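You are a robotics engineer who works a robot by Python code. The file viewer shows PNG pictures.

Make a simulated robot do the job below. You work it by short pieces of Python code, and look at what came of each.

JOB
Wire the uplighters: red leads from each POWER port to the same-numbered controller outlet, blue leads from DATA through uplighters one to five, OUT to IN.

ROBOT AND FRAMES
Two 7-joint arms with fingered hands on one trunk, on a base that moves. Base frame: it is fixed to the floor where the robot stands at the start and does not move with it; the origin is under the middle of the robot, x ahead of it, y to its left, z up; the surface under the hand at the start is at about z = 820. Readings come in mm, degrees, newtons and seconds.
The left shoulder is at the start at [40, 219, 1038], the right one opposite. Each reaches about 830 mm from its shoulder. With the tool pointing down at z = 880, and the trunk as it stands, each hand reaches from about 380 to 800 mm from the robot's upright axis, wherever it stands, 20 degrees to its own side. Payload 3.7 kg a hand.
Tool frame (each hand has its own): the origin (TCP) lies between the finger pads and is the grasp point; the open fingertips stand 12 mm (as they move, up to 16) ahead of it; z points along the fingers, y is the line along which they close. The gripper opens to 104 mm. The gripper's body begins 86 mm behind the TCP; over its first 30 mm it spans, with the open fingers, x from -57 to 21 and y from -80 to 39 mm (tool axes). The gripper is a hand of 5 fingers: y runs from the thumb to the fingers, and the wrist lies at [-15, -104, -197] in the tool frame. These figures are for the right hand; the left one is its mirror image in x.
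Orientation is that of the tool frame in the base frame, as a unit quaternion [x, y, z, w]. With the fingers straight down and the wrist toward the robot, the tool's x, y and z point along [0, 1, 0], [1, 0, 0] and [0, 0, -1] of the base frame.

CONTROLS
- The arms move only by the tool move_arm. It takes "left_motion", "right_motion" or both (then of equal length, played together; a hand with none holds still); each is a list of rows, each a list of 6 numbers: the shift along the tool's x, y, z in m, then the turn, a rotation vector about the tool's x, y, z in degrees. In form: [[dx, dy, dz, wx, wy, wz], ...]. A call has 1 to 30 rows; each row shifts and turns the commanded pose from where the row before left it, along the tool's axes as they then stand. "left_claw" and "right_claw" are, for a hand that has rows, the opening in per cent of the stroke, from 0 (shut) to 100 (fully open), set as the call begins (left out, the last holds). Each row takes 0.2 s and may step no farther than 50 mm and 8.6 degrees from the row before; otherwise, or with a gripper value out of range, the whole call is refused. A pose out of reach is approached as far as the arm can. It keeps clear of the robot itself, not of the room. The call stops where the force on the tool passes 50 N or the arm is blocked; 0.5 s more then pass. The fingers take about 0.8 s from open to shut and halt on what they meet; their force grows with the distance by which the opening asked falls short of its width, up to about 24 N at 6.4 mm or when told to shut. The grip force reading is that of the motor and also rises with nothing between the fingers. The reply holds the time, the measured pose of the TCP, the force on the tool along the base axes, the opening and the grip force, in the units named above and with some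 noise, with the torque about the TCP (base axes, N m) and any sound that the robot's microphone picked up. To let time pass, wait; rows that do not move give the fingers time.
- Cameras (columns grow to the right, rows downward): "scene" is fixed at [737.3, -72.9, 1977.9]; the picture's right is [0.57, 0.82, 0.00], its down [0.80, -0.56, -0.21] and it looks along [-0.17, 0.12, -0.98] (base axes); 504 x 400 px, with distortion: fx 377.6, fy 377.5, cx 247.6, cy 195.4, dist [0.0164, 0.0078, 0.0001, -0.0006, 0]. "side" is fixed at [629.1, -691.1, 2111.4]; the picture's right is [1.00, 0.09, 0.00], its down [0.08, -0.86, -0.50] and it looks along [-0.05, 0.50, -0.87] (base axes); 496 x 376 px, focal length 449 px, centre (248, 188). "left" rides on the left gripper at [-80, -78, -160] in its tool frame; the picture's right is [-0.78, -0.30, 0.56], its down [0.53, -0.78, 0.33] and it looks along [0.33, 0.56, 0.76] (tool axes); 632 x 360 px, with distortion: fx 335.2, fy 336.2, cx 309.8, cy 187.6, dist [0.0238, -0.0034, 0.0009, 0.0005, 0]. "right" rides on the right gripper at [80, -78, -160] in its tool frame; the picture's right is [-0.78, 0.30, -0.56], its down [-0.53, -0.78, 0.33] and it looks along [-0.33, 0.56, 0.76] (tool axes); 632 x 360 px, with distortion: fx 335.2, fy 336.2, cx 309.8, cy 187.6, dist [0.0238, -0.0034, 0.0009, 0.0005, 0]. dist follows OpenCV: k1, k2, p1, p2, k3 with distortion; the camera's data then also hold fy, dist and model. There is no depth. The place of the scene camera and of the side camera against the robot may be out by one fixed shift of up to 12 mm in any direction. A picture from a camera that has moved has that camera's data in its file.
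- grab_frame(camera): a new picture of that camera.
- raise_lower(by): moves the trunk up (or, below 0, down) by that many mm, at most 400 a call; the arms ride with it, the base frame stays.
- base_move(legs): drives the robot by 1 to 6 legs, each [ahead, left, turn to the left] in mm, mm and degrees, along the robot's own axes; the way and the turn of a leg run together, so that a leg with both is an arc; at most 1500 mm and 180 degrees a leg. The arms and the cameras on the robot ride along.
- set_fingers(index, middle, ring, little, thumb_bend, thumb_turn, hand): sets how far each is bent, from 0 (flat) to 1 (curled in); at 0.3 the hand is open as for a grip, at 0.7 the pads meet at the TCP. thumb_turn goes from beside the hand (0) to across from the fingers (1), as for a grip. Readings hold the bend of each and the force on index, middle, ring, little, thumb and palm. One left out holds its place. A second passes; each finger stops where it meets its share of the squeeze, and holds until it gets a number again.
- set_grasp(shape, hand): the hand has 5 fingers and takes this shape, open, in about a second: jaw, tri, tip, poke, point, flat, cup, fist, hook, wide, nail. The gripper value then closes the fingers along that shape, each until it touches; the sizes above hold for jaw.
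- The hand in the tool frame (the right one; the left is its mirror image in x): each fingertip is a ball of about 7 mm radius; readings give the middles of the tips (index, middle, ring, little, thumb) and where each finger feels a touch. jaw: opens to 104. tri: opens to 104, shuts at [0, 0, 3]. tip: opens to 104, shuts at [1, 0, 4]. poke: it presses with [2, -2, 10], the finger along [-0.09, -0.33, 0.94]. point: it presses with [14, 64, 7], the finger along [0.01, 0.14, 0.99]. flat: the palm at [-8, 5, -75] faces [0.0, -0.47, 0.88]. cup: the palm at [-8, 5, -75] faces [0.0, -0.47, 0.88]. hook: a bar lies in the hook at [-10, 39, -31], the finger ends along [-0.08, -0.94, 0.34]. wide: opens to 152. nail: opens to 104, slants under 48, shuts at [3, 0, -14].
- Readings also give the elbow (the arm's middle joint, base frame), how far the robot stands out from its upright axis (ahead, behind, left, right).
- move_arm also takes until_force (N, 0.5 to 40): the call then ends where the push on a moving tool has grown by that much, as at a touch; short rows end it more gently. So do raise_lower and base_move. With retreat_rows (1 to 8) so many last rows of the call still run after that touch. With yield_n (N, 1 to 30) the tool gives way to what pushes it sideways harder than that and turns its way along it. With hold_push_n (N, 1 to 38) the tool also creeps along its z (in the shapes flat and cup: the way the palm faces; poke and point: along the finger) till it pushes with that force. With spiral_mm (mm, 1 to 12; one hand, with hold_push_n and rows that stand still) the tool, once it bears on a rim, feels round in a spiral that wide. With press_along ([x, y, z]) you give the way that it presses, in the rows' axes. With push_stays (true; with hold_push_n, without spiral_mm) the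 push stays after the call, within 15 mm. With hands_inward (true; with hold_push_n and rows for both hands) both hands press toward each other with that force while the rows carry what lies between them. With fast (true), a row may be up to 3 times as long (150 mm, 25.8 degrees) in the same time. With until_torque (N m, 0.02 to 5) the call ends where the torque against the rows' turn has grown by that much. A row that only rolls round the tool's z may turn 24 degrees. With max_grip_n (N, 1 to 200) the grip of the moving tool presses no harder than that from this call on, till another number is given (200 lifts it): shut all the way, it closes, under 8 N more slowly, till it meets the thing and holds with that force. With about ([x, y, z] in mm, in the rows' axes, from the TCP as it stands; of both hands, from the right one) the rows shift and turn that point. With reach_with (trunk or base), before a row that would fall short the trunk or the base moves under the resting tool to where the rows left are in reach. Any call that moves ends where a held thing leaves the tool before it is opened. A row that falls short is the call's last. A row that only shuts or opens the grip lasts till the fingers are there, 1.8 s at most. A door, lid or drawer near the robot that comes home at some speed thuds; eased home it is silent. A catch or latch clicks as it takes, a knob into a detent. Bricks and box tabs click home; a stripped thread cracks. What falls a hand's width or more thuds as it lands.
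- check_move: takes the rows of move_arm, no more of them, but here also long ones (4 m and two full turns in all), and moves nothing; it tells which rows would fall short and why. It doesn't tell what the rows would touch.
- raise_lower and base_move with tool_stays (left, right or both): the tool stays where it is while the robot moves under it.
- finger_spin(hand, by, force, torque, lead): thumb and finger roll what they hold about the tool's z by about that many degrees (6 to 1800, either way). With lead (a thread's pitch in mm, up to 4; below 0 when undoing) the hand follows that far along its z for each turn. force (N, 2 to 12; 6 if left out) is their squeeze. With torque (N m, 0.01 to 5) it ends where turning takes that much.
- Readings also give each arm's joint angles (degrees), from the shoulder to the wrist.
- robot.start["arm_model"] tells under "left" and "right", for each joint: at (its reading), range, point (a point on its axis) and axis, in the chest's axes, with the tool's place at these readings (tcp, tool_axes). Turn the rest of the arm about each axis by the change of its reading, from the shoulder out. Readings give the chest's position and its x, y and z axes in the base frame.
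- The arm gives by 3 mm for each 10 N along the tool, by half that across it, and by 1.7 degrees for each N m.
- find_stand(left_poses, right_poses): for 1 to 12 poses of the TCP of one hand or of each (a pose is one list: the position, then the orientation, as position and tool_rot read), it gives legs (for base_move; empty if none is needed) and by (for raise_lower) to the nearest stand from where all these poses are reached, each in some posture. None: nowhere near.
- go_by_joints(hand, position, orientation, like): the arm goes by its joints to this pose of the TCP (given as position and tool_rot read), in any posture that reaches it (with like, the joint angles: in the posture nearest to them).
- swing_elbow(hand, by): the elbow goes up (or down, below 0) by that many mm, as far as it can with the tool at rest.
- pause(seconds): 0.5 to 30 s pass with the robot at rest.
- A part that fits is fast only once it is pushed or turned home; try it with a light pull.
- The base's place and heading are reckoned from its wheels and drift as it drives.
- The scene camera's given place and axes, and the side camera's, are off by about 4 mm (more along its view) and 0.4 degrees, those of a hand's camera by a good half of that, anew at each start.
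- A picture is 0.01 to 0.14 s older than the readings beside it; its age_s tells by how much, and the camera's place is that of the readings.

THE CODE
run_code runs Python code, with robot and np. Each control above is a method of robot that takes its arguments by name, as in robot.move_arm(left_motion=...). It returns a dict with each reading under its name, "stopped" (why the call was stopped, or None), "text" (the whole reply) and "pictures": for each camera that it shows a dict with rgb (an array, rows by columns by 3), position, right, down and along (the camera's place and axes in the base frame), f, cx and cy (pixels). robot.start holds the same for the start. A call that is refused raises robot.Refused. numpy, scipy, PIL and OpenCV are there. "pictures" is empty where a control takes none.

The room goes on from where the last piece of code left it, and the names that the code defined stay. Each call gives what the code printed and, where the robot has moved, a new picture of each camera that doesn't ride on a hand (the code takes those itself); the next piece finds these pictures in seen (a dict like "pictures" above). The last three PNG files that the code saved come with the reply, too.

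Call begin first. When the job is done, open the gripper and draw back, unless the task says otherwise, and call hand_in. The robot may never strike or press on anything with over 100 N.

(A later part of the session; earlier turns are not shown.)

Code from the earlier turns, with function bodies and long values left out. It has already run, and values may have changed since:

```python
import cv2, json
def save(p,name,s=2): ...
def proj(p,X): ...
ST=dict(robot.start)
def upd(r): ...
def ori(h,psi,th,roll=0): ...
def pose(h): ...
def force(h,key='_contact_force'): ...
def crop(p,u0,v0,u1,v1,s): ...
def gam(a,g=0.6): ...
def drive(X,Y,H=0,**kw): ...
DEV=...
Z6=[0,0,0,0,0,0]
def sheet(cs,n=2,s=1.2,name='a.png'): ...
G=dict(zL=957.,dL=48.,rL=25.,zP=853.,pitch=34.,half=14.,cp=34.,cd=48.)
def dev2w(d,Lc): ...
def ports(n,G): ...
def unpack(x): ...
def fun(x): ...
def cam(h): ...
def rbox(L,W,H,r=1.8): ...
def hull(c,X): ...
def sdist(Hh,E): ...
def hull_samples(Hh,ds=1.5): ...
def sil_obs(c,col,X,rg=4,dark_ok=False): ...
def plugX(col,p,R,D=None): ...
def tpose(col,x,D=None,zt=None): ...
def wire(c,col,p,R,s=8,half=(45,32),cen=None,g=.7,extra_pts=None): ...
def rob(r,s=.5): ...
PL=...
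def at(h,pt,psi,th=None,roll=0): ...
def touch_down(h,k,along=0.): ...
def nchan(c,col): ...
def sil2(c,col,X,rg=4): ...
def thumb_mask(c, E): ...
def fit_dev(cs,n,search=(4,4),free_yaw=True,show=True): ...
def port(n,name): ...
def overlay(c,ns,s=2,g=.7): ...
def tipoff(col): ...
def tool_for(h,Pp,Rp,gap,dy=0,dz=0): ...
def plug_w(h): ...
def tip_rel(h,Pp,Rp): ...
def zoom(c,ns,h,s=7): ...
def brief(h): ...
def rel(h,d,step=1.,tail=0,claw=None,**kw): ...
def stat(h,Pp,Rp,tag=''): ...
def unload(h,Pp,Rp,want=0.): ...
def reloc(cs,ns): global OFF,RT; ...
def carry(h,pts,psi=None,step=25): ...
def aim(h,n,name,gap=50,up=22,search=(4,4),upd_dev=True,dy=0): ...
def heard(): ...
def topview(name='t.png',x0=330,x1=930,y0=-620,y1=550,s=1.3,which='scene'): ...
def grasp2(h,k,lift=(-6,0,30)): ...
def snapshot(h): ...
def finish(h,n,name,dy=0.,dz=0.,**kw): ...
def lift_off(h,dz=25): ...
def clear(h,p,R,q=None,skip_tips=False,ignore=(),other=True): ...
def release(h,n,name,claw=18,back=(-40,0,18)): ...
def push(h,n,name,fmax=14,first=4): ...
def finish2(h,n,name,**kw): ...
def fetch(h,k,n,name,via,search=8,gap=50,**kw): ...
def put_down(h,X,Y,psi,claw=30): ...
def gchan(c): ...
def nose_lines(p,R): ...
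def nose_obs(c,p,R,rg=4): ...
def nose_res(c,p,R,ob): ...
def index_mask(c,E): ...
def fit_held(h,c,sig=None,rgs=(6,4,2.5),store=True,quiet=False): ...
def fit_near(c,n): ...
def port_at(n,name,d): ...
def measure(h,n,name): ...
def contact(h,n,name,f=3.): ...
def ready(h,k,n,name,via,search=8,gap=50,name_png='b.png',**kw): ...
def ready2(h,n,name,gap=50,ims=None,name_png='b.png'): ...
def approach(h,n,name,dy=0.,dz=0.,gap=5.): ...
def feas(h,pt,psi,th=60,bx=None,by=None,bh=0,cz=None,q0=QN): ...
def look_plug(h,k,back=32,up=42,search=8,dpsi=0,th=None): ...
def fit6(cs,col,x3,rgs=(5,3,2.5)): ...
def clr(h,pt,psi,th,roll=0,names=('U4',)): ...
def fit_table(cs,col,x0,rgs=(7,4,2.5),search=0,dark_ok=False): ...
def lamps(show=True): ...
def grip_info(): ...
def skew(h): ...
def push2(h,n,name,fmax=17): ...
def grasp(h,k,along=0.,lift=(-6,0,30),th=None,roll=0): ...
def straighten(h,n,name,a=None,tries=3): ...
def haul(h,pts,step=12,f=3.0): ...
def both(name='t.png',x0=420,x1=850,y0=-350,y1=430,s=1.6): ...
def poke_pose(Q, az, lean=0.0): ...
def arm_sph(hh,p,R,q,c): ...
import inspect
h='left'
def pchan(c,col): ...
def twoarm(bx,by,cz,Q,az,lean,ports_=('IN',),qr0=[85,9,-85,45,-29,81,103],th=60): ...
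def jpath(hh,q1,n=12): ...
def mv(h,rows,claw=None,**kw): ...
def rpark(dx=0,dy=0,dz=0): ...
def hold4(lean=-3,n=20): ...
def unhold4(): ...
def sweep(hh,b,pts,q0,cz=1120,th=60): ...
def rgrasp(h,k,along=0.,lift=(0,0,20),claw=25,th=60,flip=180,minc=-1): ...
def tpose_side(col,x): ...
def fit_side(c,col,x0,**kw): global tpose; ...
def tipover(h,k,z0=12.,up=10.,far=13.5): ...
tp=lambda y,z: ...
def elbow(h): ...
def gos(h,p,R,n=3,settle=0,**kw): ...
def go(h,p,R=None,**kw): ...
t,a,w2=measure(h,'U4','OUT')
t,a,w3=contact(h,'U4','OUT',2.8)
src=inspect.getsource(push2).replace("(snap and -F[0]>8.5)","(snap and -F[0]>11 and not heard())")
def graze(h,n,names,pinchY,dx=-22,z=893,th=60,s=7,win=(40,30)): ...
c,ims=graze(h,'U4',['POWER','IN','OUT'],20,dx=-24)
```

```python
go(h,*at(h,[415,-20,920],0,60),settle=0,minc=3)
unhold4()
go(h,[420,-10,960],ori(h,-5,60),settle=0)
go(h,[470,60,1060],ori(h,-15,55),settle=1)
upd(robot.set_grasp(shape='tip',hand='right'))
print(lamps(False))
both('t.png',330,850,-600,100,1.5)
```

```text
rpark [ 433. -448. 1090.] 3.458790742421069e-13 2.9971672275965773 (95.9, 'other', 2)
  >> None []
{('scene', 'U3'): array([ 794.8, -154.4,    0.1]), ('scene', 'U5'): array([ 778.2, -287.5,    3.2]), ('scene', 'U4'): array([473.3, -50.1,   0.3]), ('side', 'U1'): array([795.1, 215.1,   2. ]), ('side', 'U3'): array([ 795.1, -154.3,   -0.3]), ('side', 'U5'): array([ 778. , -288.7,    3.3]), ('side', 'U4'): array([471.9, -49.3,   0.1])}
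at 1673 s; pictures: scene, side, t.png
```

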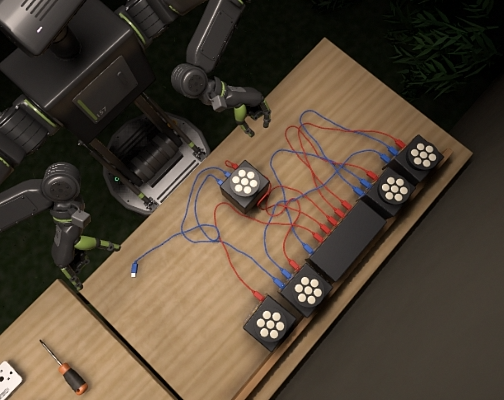

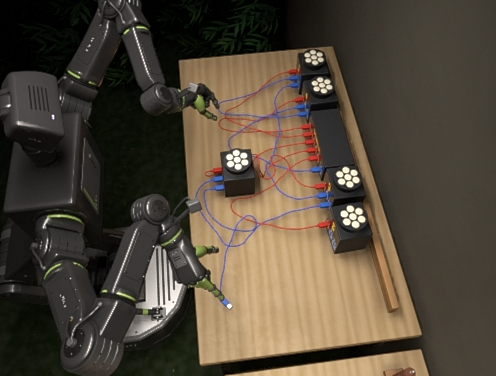

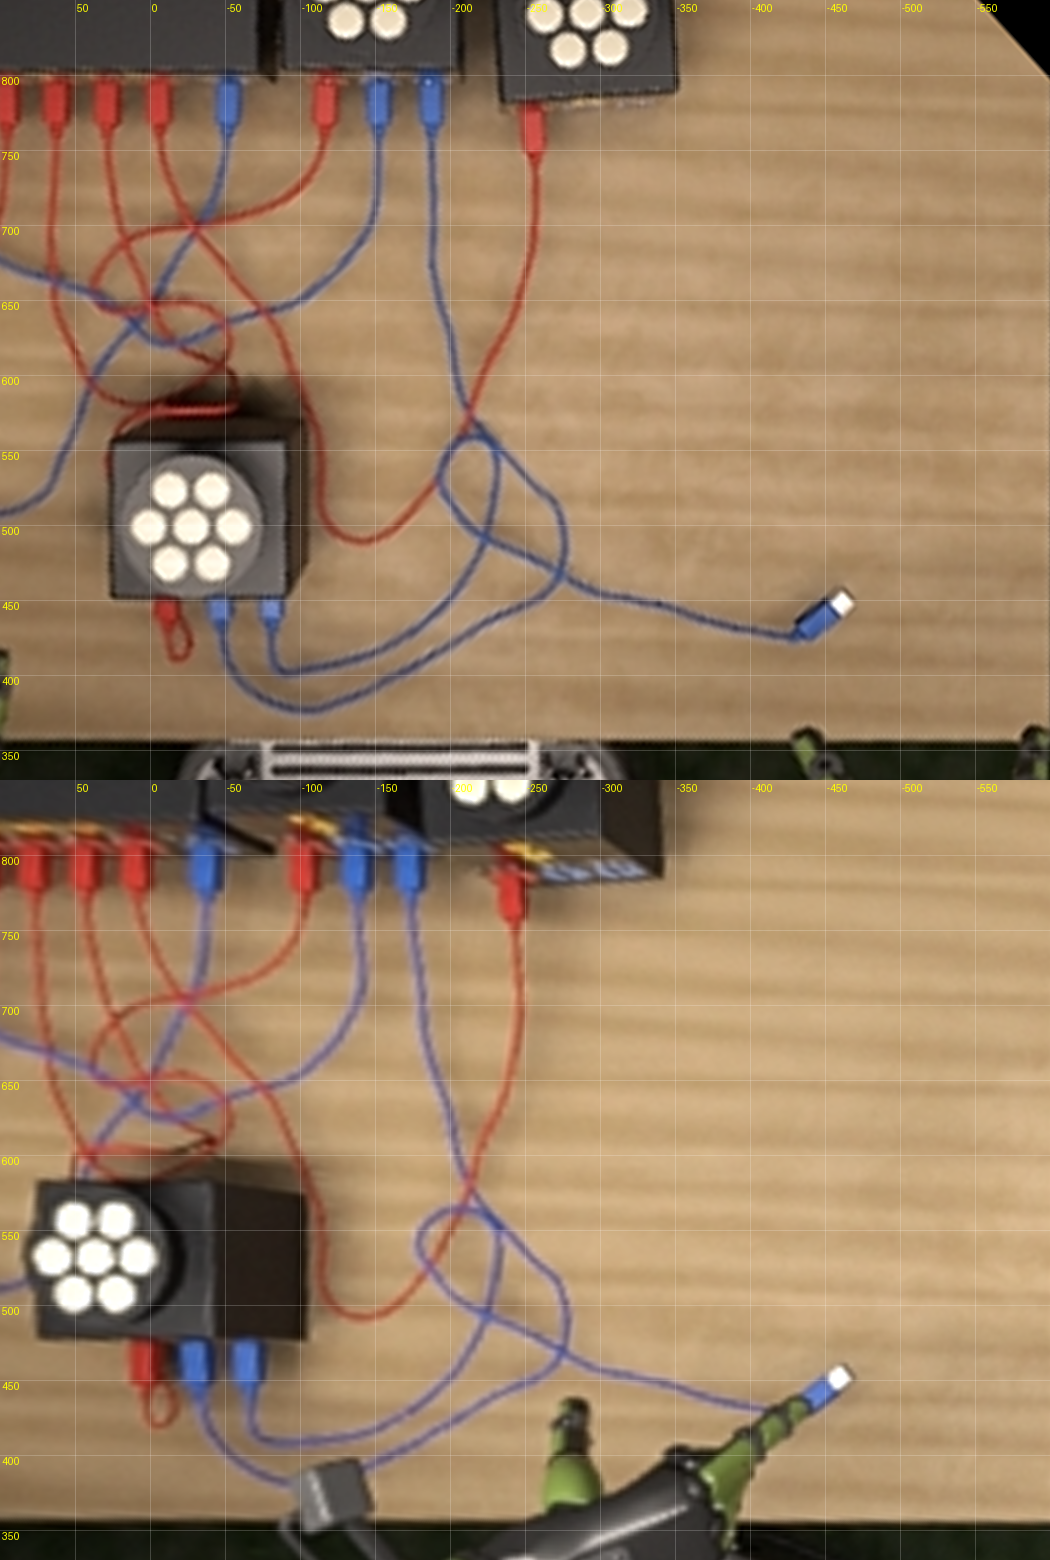

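```python
for b in [(0,-330,0),(20,-360,0),(-20,-300,0),(0,-370,0)]:
    print(b,[feas(h,pt,psi,60,*b,cz=1105)[0] for pt,psi in [([412,-425,862],-53),([437,-445,828],-53),([560,-420,860],-15),([660,-360,860],0)]])
mv('right',[Z6]*2,30); go('right',pose('right')[0]+[0,0,35],settle=0)
drive(0,-360,0)
go(h,*at(h,[440,-330,960],-35,60),settle=0,claw=27)
PL['BE2']=['b',437,-445,-53]
c,w=look_plug(h,'BE2',search=0); brief(h); o2,w2=fit_side(c,'b',PL['BE2'][1:],search=0); print(o2)
save(c,'a.png',1.6); sheet([w,w2],2,.9,'b.png')
```

```text
(0, -330, 0) [18, 16, 5, None]
(20, -360, 0) [20, 19, 11, 7]
(-20, -300, 0) [15, 13, None, None]
(0, -370, 0) [24, 22, 12, 5]
drive [   0.7 -357.     0.2] None []
BE2 fit [ 436.8 -445.5  -51.4] n 70 cost 0.26 shift [-0.2 -0.5  1.6]
l t 1681.7 p [ 411.5 -419.4  862.9] F [ 0.6 -0.4 -0.2] w 24.9 ff [0.0, 0.0, 0.0, 0.1, 0.0, 0.1] q [ 105   -1 -118  119 -129   87   -4]
(array([ 436.4, -445.7,  -52.8]), 53, np.float64(0.12))
at 1682 s; pictures: scene, side, a.png, b.png
```

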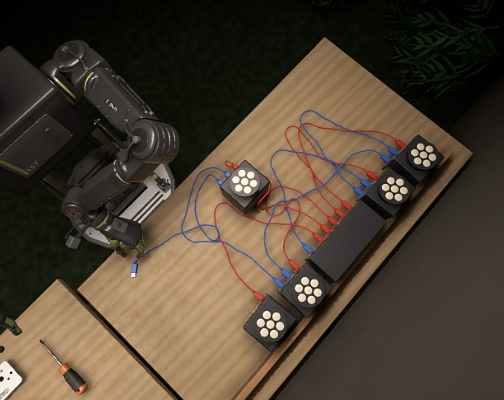

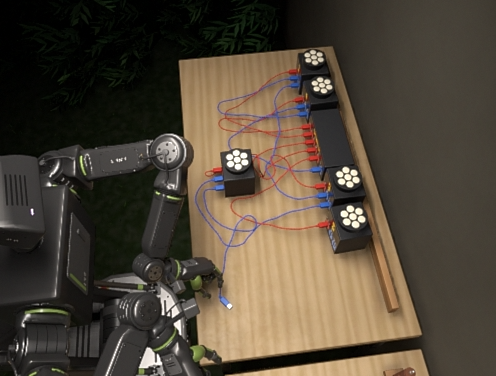

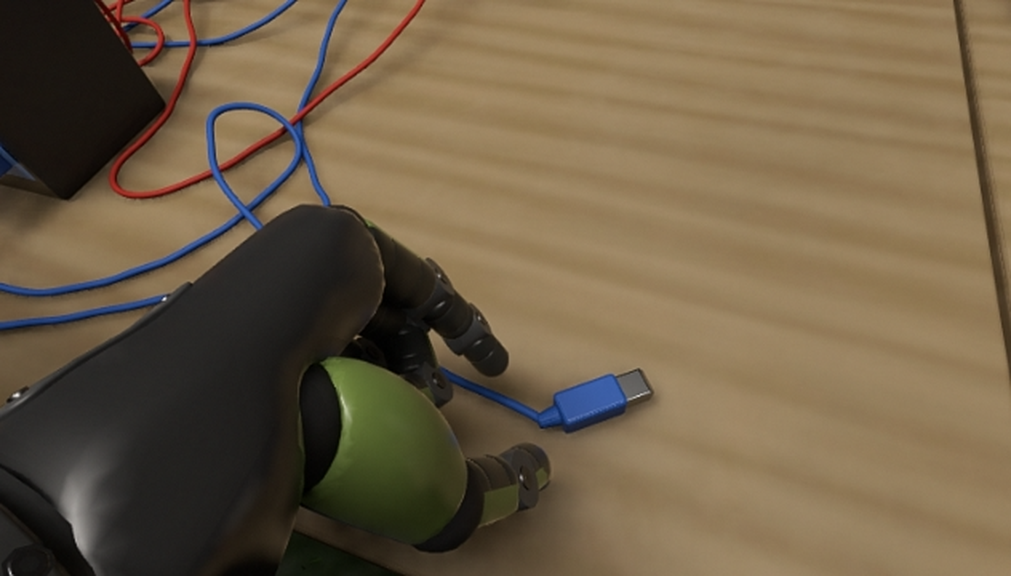

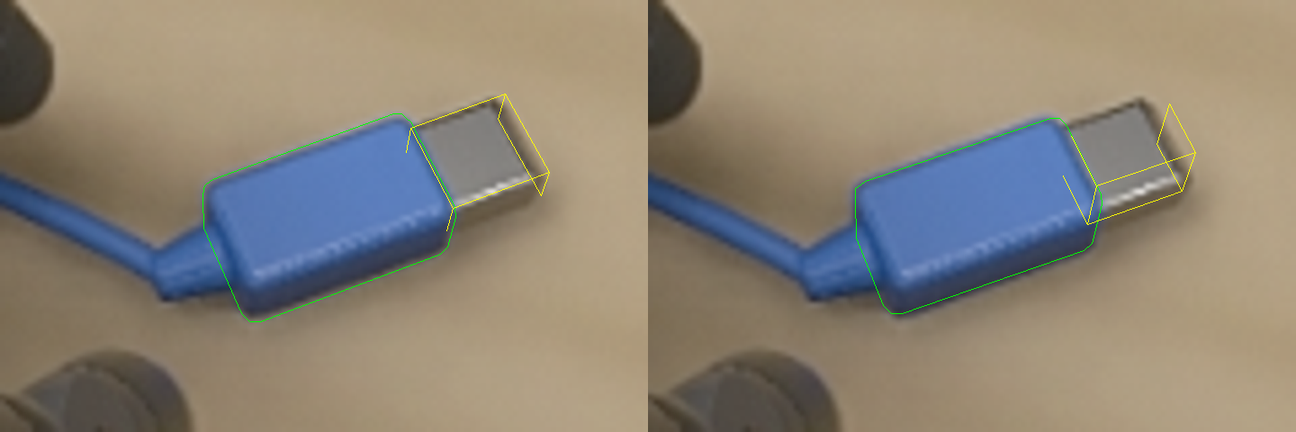

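```python
c,w=grasp(h,'BE2',along=-1.5,lift=(0,0,22),th=62)
haul(h,[(480,-445,858,-42),(550,-425,860,-28)],step=15,f=2.5)
drive(74,-378,-12,tool_stays='left'); brief(h); print(pose('right')[0])
haul(h,[(630,-385,862,-15),(690,-335,862,-3)],step=15,f=2.5)
mv(h,[Z6]*2); c=cam(h); reloc([c],['U5','U3']); c=cam(h); w1=fit_held(h,c,sig=(5,3,.3,10,12,8),store=False)
sheet([w,w1],2,.8,'b.png'); both('t.png',330,850,-520,50,1.2)
```

```text
>> stopped in row 8 (force) 
touch: pinch [0.8 1.3 9.9] [[-1.0, 8.2, 2.8], None, None, None, [-0.5, -7.0, 3.3]]
closed F [ 0.3 -0.2  1.9]
l t 1692.5 p [ 435.9 -441.9  855.9] F [ 0.2  0.4 -0.4] w 8.4 ff [10.5, 0.0, 0.0, 0.0, 10.4, 0.0] q [  95   -1 -111  110 -132   93  -15]
[[-1.6, 6.6, 3.9], None, None, None, [-1.1, -8.2, 2.1]]
held fit [ 1.7 -2.1 -0.   0.2  0.  -2.4] n 79 16 cost 0.038
l t 1698.3 p [ 544.5 -421.4  865.5] F [-0.1 -0.6  0.5] w 8.3 ff [10.4, 0.0, 0.0, 0.0, 10.4, 0.0] q [  84   -5  -97   80 -136  104  -23]
drive [  75.  -386.9  -11.7] None ['left_touch: [[-0.4, 7.3, 3.5], -, -, -, [-0.7, -7.2, 2.8]]']
l t 1701.0 p [ 543.8 -421.4  864.1] F [-0.2 -0.6 -0.7] w 8.4 ff [10.4, 0.0, 0.1, 0.0, 10.5, 0.0] q [  86   14 -101  109 -127  116   -1]
[ 411.2 -782.3 1124. ]
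l t 1708.8 p [ 684.2 -331.9  867.1] F [-1.2  0.1  0.7] w 8.2 ff [10.2, 0.0, 0.0, 0.0, 10.3, 0.0] q [  98   15 -116   80 -111  100   -4]
reloc [ 2.2 -6.9 -0.3] [('U5', 55, 1), ('U3', 25, 0)] 0.13
held fit [ 2.4 -0.4 -0.1  0.7 -0.   3.5] n 79 16 cost 0.043
at 1709 s; pictures: scene, side, b.png, t.png
```

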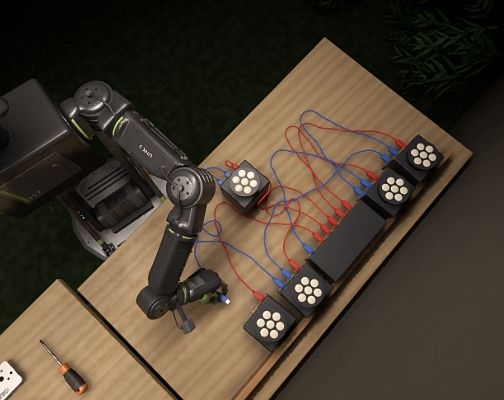

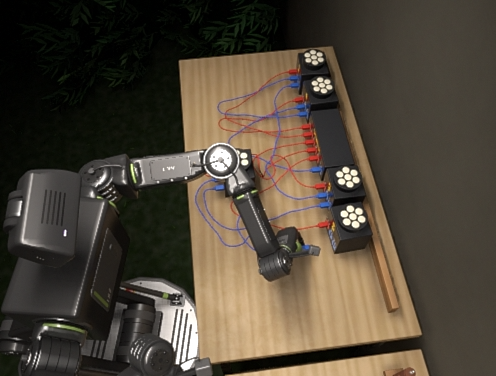

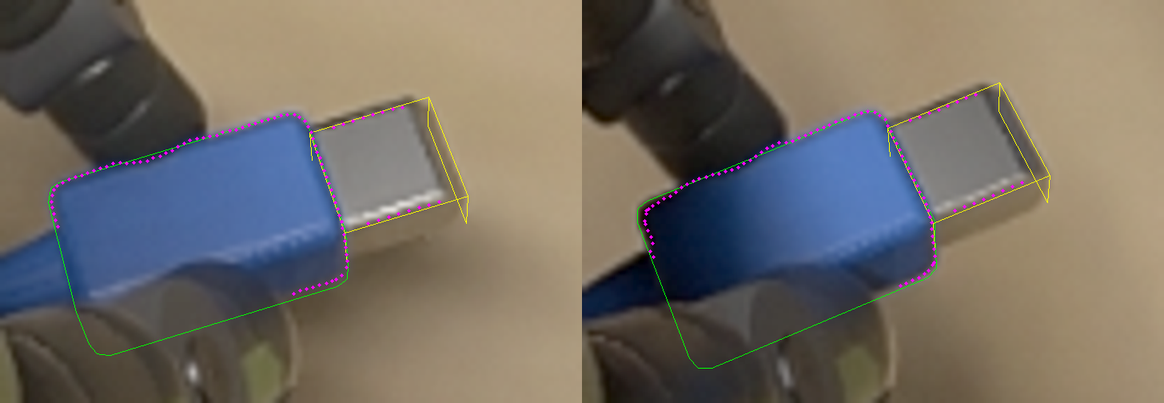

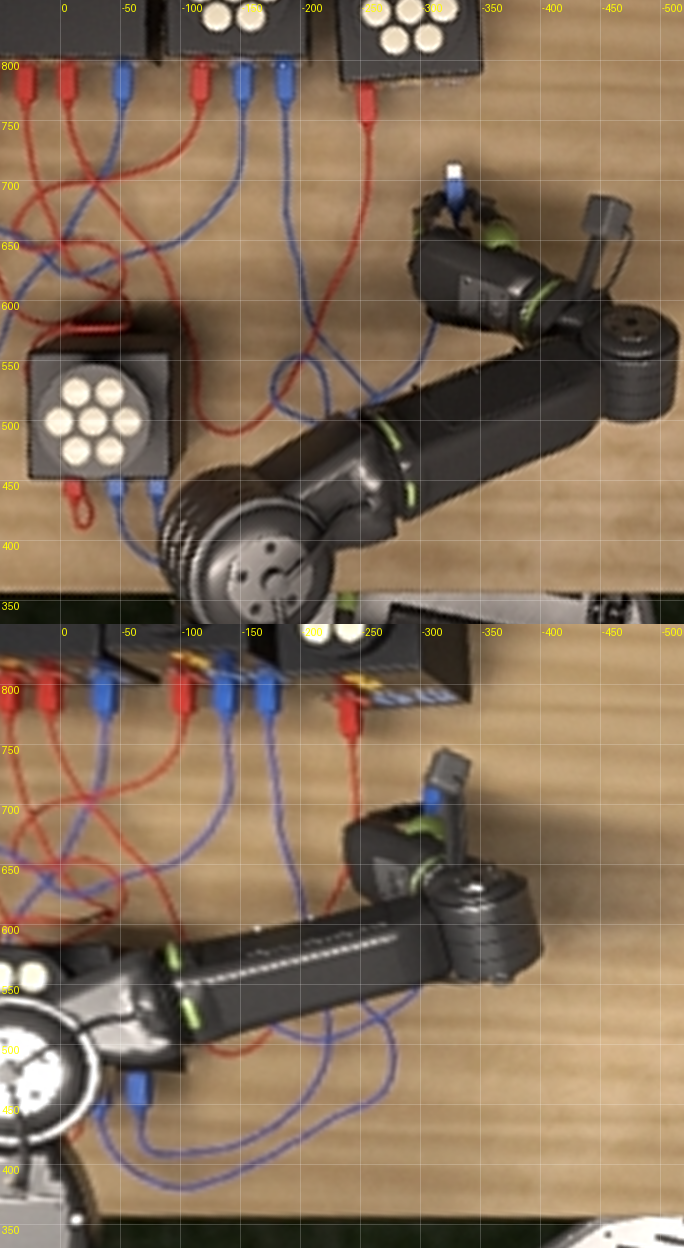

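```python
fit_held(h,c,sig=(5,3,.3,.8,.6,8))
haul(h,[(705,-298,866,3)],step=12,f=2.5)
cl,w1=aim(h,'U5','IN',gap=32,up=12); fit_held(h,cl,sig=(5,3,.3,10,12,8),store=False)
w2=approach(h,'U5','IN'); print(skew(h),force(h))
p,R=pose(h); print('hand yaw',np.degrees(np.arctan2(R[1,2],R[0,2])))
sheet([cv2.resize(overlay(cl,['U5']),(728,504)),gam(w1,.8),gam(w2,.8)],2,.7,'b.png')
```

```text
held fit [ 2.4 -0.4 -0.   0.1 -0.   3.5] n 79 16 cost 0.044
l t 1711.0 p [ 697.5 -296.6  871.6] F [0.  0.2 0.3] w 8.1 ff [10.2, 0.1, 0.0, 0.1, 10.3, 0.1] q [  99   19 -117   80 -113   98   -7]
held fit [ 1.2  0.1 -0.   0.1 -0.   3.2] n 78 16 cost 0.055
U5 fit [ 777.3 -286.4    3.3] shift [-0.8  1.6  0. ] dz -1.05 edges 54 leds 5 cost 0.27
held fit [ 1.2  0.1 -0.1  0.9  0.1  3.5] n 79 16 cost 0.05
  seen: tip [-11.   -1.5   1.5] ang [ 0.6 -0.3 -1.5] dev shift [-0.2 -1. ] 49
  seen: tip [-6.4  0.2  0.7] ang [ 0.3 -0.5 -0.3] dev shift [-0.1 -1.2] 52
0.8000000000000003 [ 0.6 -0.   0.4]
hand yaw 0.6323230946774978
at 1715 s; pictures: scene, side, b.png
```

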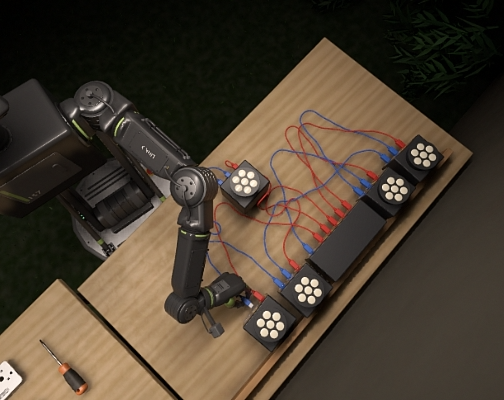

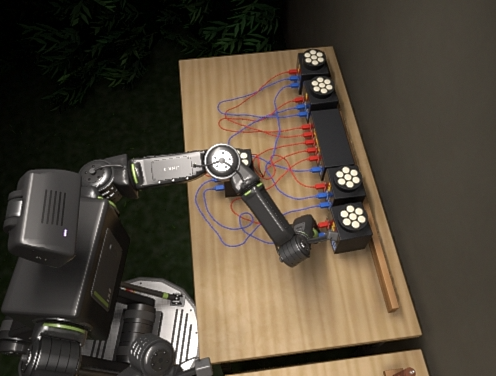

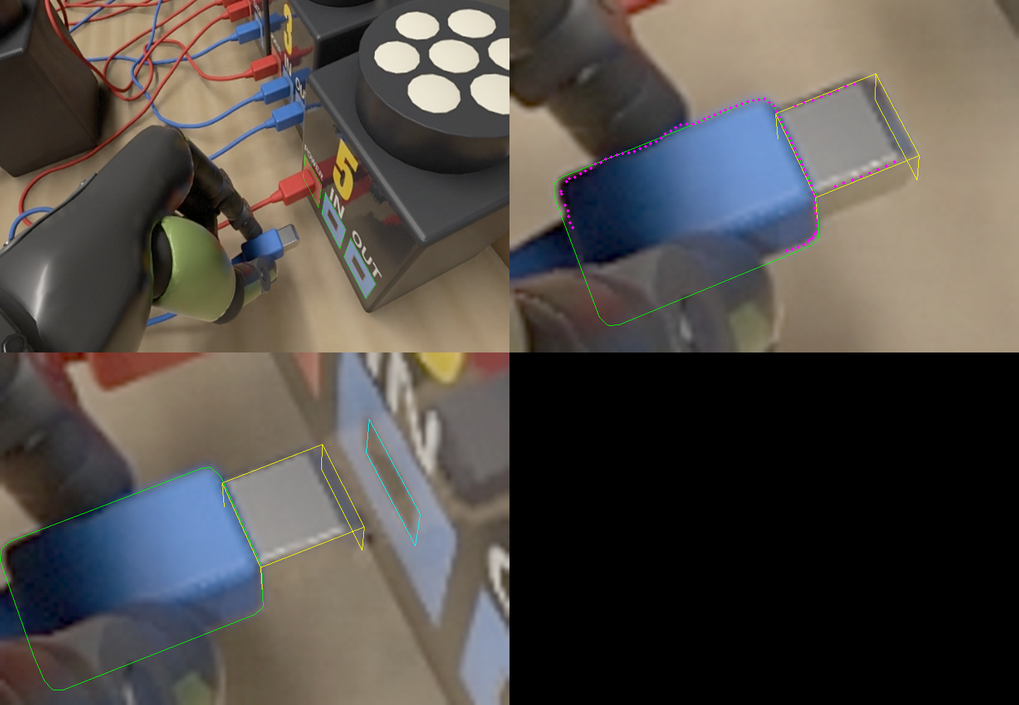

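```python
t,a,w3=contact(h,'U5','IN',2.8); print(skew(h),ST.get(h+'_touch')); save(gam(w3,.8),'b.png',1.2)
```

```text
>> stopped in row 13 (force) 
first tip [ 2.9 -1.9  0.2] F [-0.3  0.5 -0.1] ff [23.0, 0.0, 0.0, 0.1, 22.0, 0.0] w 7.7
  seen: tip [2.9 1.6 0.1] ang [-0.3 -0.4  5. ] dev shift [ 0. -1.] 44
1.4 [[-1.1, 7.1, 3.4], None, None, None, [-2.2, -8.3, 2.9]]
at 1718 s; pictures: scene, side, b.png
```

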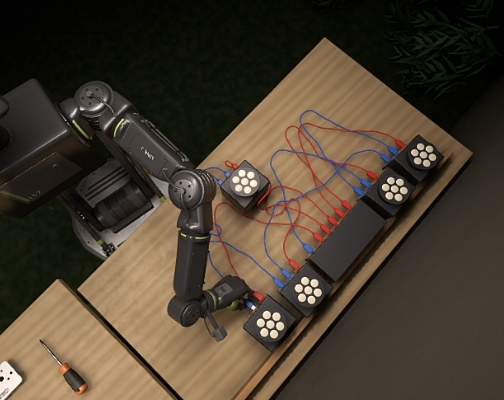

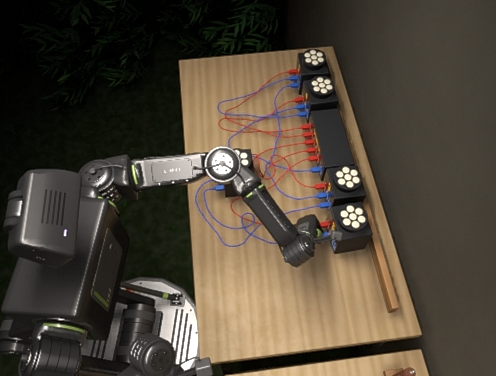

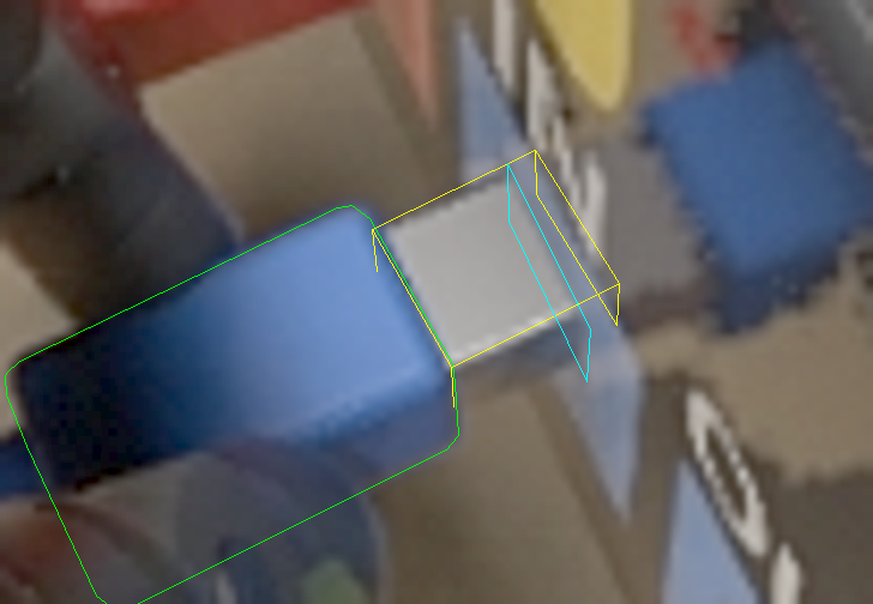

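```python
Pp,Rp=port('U5','IN'); rel(h,Rp@[0.4,1.3,0.3],step=.7,tail=2); t,a,w3=measure(h,'U5','IN'); print(skew(h),force(h)); save(gam(w3,.8),'b.png',1)
if abs(a[2])<3.5: res=finish2(h,'U5','IN'); print(lamps(False))
```

```text
seen: tip [3.3 1.6 0. ] ang [-0.3 -0.4  3.3] dev shift [-0.3 -2.2] 45
2.0 [-0.2  0.1 -1.1]
  >>  ['heard: snap']
4.0/-0.4:[-4.3  0.3  1.3]k0.0 6.7/-0.6:[-4.7  0.4  1. ]k0.0 8.3/0.2:[-8.   2.   2.2]k0.0 9.4/1.4:[-8.6  1.2  2.5]k0.0 9.5/0.6:[-11.4   2.4   1.8]k-0.6 11.1/0.2:[-10.9   1.3   2.9]k0.8 12.4/0.3:[-9.5  1.   3.7]k1.0 13.2/1.0:[-9.6  1.6  3. ]k1.0S 13.6/1.0:[-12.3   1.2   3. ]k0.6
RESULT snap
l t 1733.6 p [ 756.9 -289.2  857.8] F [ 0.5 -3.5  2.2] w 19.6 ff [3.6, 0.0, 0.0, 0.1, 0.0, 0.0] q [  94   14 -117   61 -114   91  -17]
U5 fit [ 776.7 -286.9    3.4] shift [-0.6 -0.5  0. ] dz -0.9 edges 47 leds 6 cost 0.26
{('scene', 'U3'): array([ 794.8, -154.4,    0. ]), ('scene', 'U5'): array([ 778.2, -287.4,    3.1]), ('scene', 'U4'): array([473.1, -49.9,   0. ]), ('side', 'U1'): array([795.1, 215.1,   2. ]), ('side', 'U3'): array([ 795.1, -154.3,   -0.3]), ('side', 'U5'): array([ 778. , -288.7,    3.3])}
at 1736 s; pictures: scene, side, b.png, a.png
```

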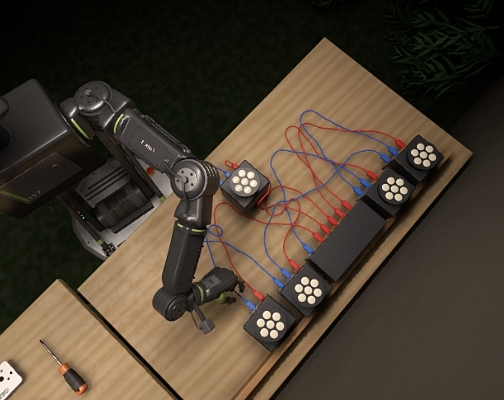

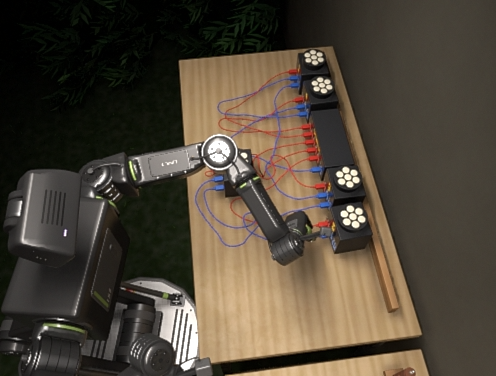

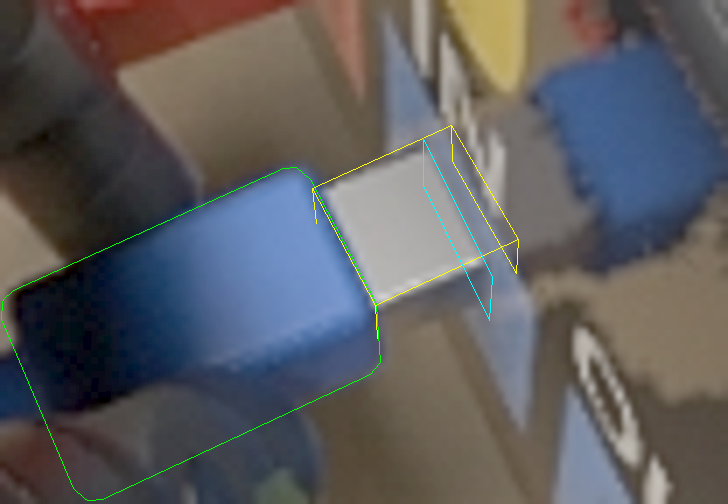

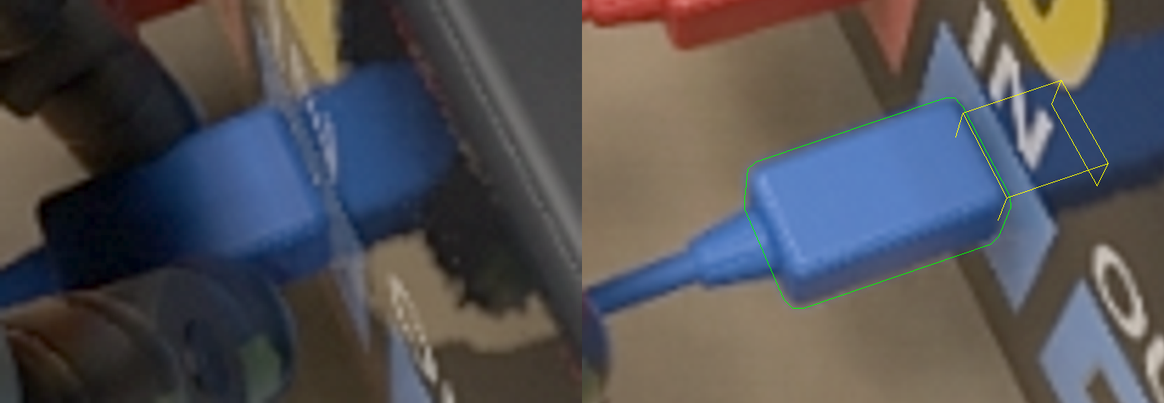

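```python
mv(h,[Z6]*2,34)
def survey(lst,dx=-22,z=892):
    ims=[]
    for n,nm in lst:
        y=[p[1] for p in ports(n,G) if p[0]==nm][0]
        c,im=graze(h,n,[nm],y-6,dx=dx,z=z,s=6,win=(34,26)); ims+=im
    return ims
go(h,*at(h,[735,-290,900],3,60),settle=0,minc=3)
ims=survey([('U5','IN'),('U5','POWER')])
go(h,*at(h,[735,-200,900],0,60),settle=0,minc=3)
ims+=survey([('U3','OUT'),('U3','IN'),('U3','POWER'),('C','DATA'),('C','5'),('C','4')])
sheet(ims,4,.95,'a.png')
```

```text
at 1748 s; pictures: scene, side, a.png
```

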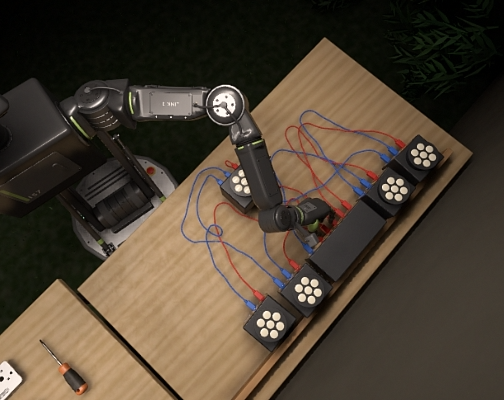

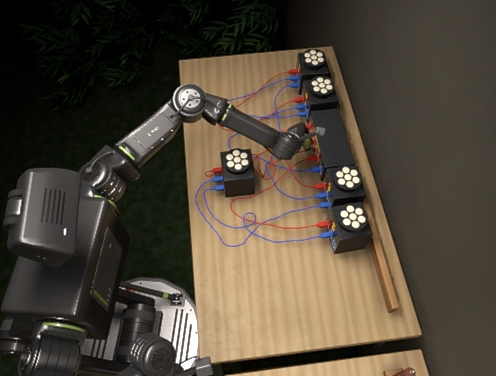

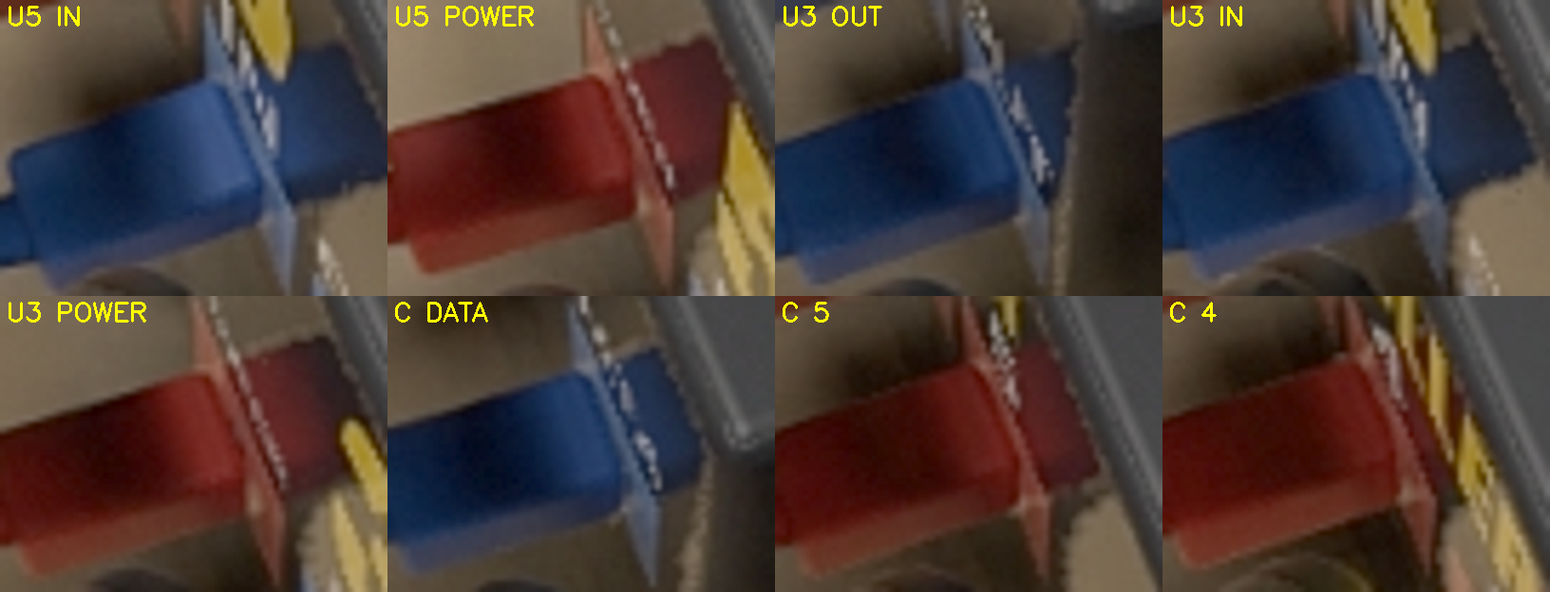

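```python
go(h,*at(h,[730,20,930],0,60),settle=0,minc=3)
go(h,*at(h,[620,0,1070],-10,55),settle=0)
drive(50,-250,0); drive(60,20,0)
go(h,[715,120,935],ori(h,0,50),settle=3); reloc([cam(h)],['C','U1'])
ims=survey([('C','3'),('C','2'),('C','1')])
go(h,*at(h,[740,160,900],0,60),settle=0,minc=3)
ims+=survey([('U1','OUT'),('U1','IN'),('U1','POWER')])
go(h,*at(h,[740,290,900],0,60),settle=0,minc=3)
ims+=survey([('U2','OUT'),('U2','IN'),('U2','POWER')])
sheet(ims,3,1.1,'a.png')
```

```text
drive [  38.1 -248.4    0. ] None []
drive [65.7 16.8 -0.3] None []
reloc [ 0.2  5.8 -1. ] [('C', 37, 0), ('U1', 41, 7)] 1.14
Traceback (most recent call last):
  File "code209", line 6, in survey
    c,im=graze(h,n,[nm],y-6,dx=dx,z=z,s=6,win=(34,26)); ims+=im
         ~~~~~^^^^^^^^^^^^^^^^^^^^^^^^^^^^^^^^^^^^^^^^
  File "code202", line 2, in graze
    X,Y,a=DEV[n]; P=dev2w(DEV[n],[dx,pinchY,z]); go(h,*at(h,P,a,th),settle=3,minc=3); c=cam(h); out=[]
                                                 ~~^^^^^^^^^^^^^^^^^^^^^^^^^^^^^^^^^
  File "code190", line 6, in go
    r=_go0(h,p,R,**kw)
  File "code11", line 50, in go
    if w[0]<minc or E>3: raise RuntimeError(f'vet failed {w} ikerr {E} margin {MG} q {q}')
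                         ^^^^^^^^^^^^^^^^^^^^^^^^^^^^^^^^^^^^^^^^^^^^^^^^^^^^^^^^^^^^^^^^^
RuntimeError: vet failed (12.8, 'C', 1) ikerr 20.0 margin 5 q [  88.   -17.3 -108.5   18.8 -120.2   85.2  -39.7]
at 1759 s; pictures: scene, side
```

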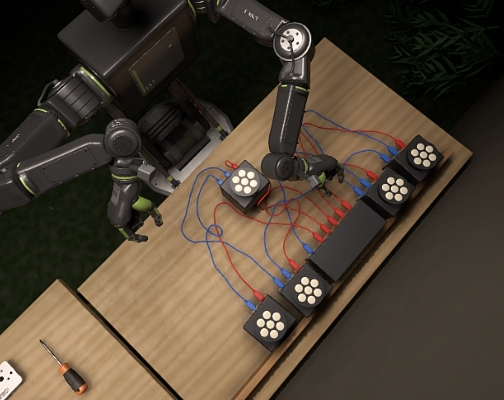

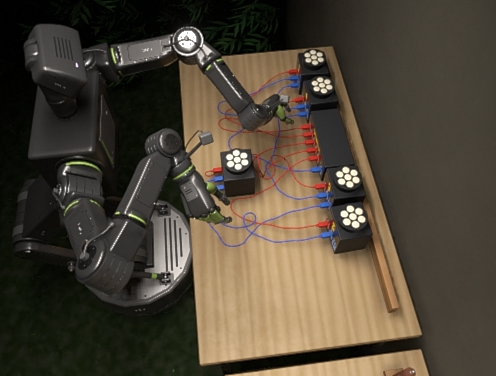

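```python
go(h,[715,160,935],ori(h,0,50),settle=3); c=cam(h); reloc([c],['C']); c=cam(h); DEV['U1']=fit_dev([c],'U1',(6,3))
ims=survey([('U1','OUT'),('U1','IN'),('U1','POWER')],dx=-24)
go(h,[715,290,935],ori(h,0,50),settle=3,minc=3); c=cam(h); DEV['U2']=fit_dev([c],'U2',(8,3)); save(c,'b.png',1.8)
ims+=survey([('U2','OUT'),('U2','IN'),('U2','POWER')],dx=-24)
go(h,*at(h,[720,300,930],0,60),settle=0,minc=3)
go(h,*at(h,[620,220,1060],-10,55),settle=0)
drive(66,-110,0)
go(h,[715,40,935],ori(h,0,50),settle=3); reloc([cam(h)],['C'])
ims+=survey([('C','3'),('C','2'),('C','1')])
sheet(ims,3,1.1,'a.png')
```

```text
reloc [-3.   0.1  0. ] [('C', 20, 0)] 0.08
U1 fit [793.9 210.8   3.1] shift [ 1.2 -1.6  0.6] dz -0.59 edges 47 leds 7 cost 0.18
U2 fit [791.6 348.4  -2.5] shift [2.5 1.5 1.1] dz -0.1 edges 42 leds 7 cost 0.04
drive [  61.6 -110.4    0.7] None []
reloc [ 2.8 -0.3  0.8] [('C', 71, 0)] 0.36
at 1780 s; pictures: scene, side, b.png, a.png
```

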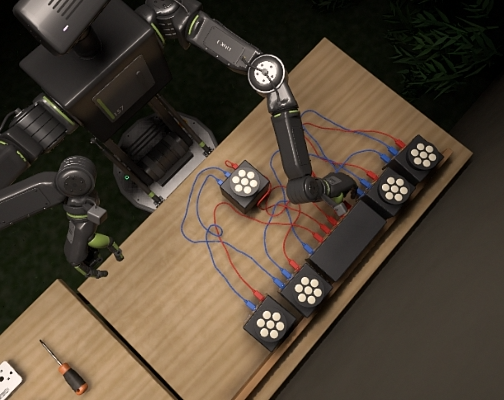

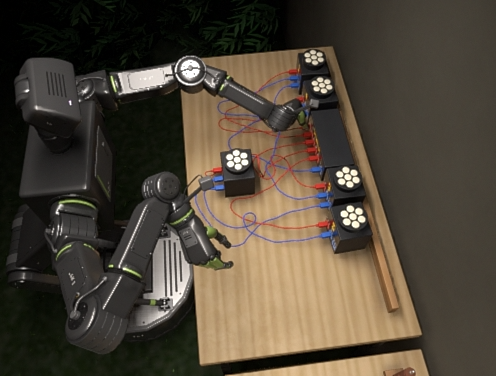

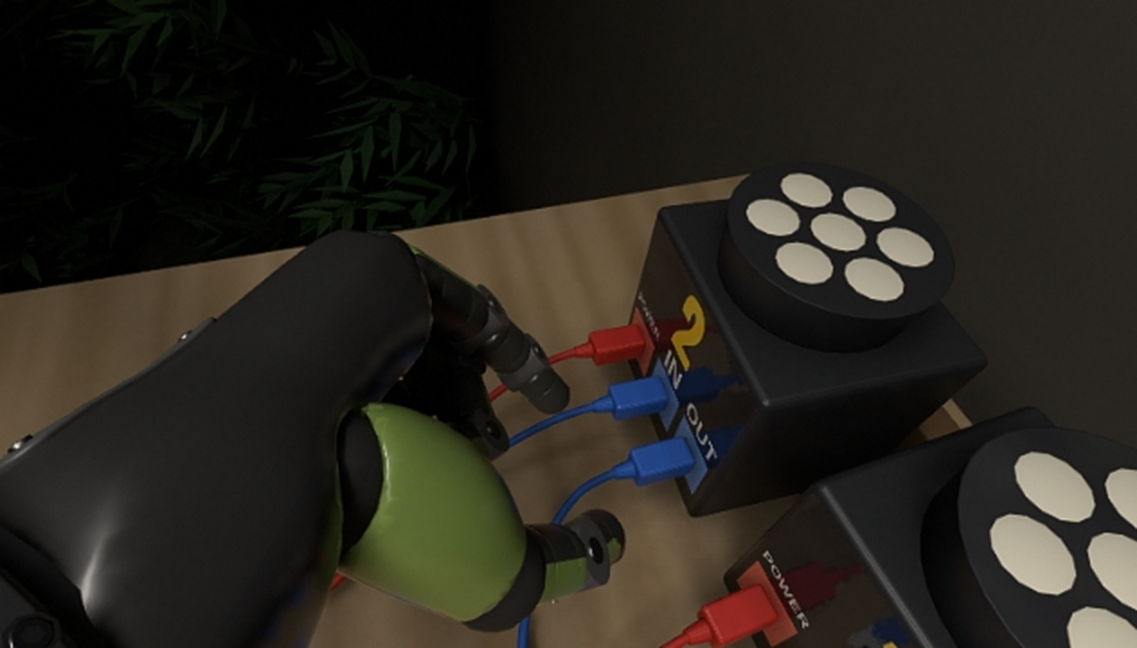

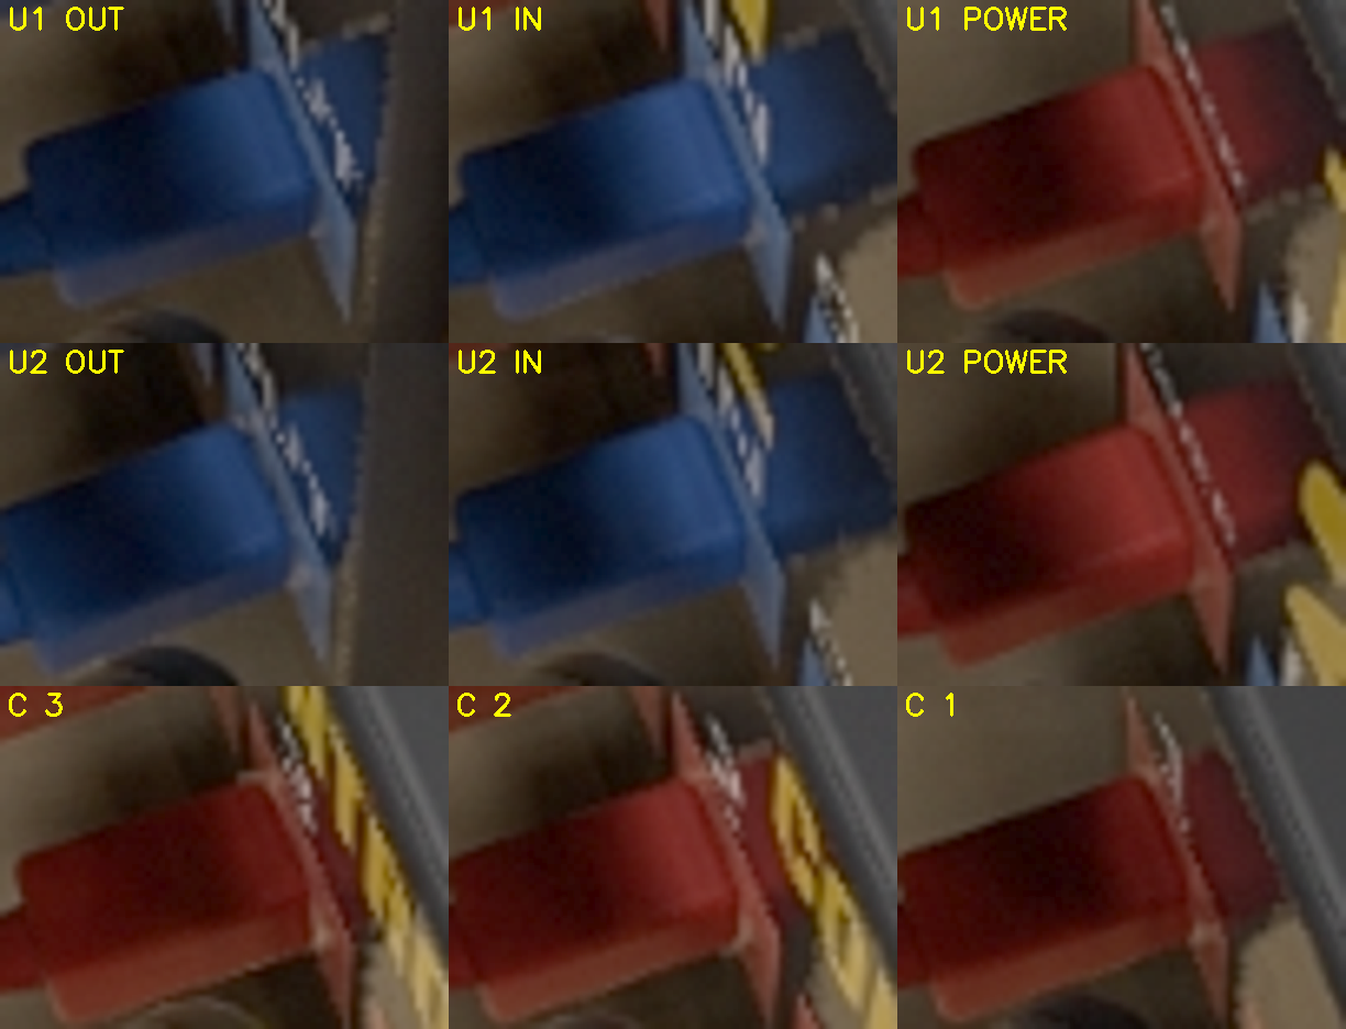

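```python
go(h,*at(h,[720,125,930],0,60),settle=0,minc=3)
go(h,[540,150,1010],ori(h,-10,50),settle=3); c1=cam(h)
go(h,[560,-60,1040],ori(h,-10,60),settle=3); c2=cam(h)
save(gam(c1['rgb'],.75),'a.png',2.3); save(gam(c2['rgb'],.75),'b.png',2.3)
```

```text
at 1787 s; pictures: scene, side, a.png, b.png
```

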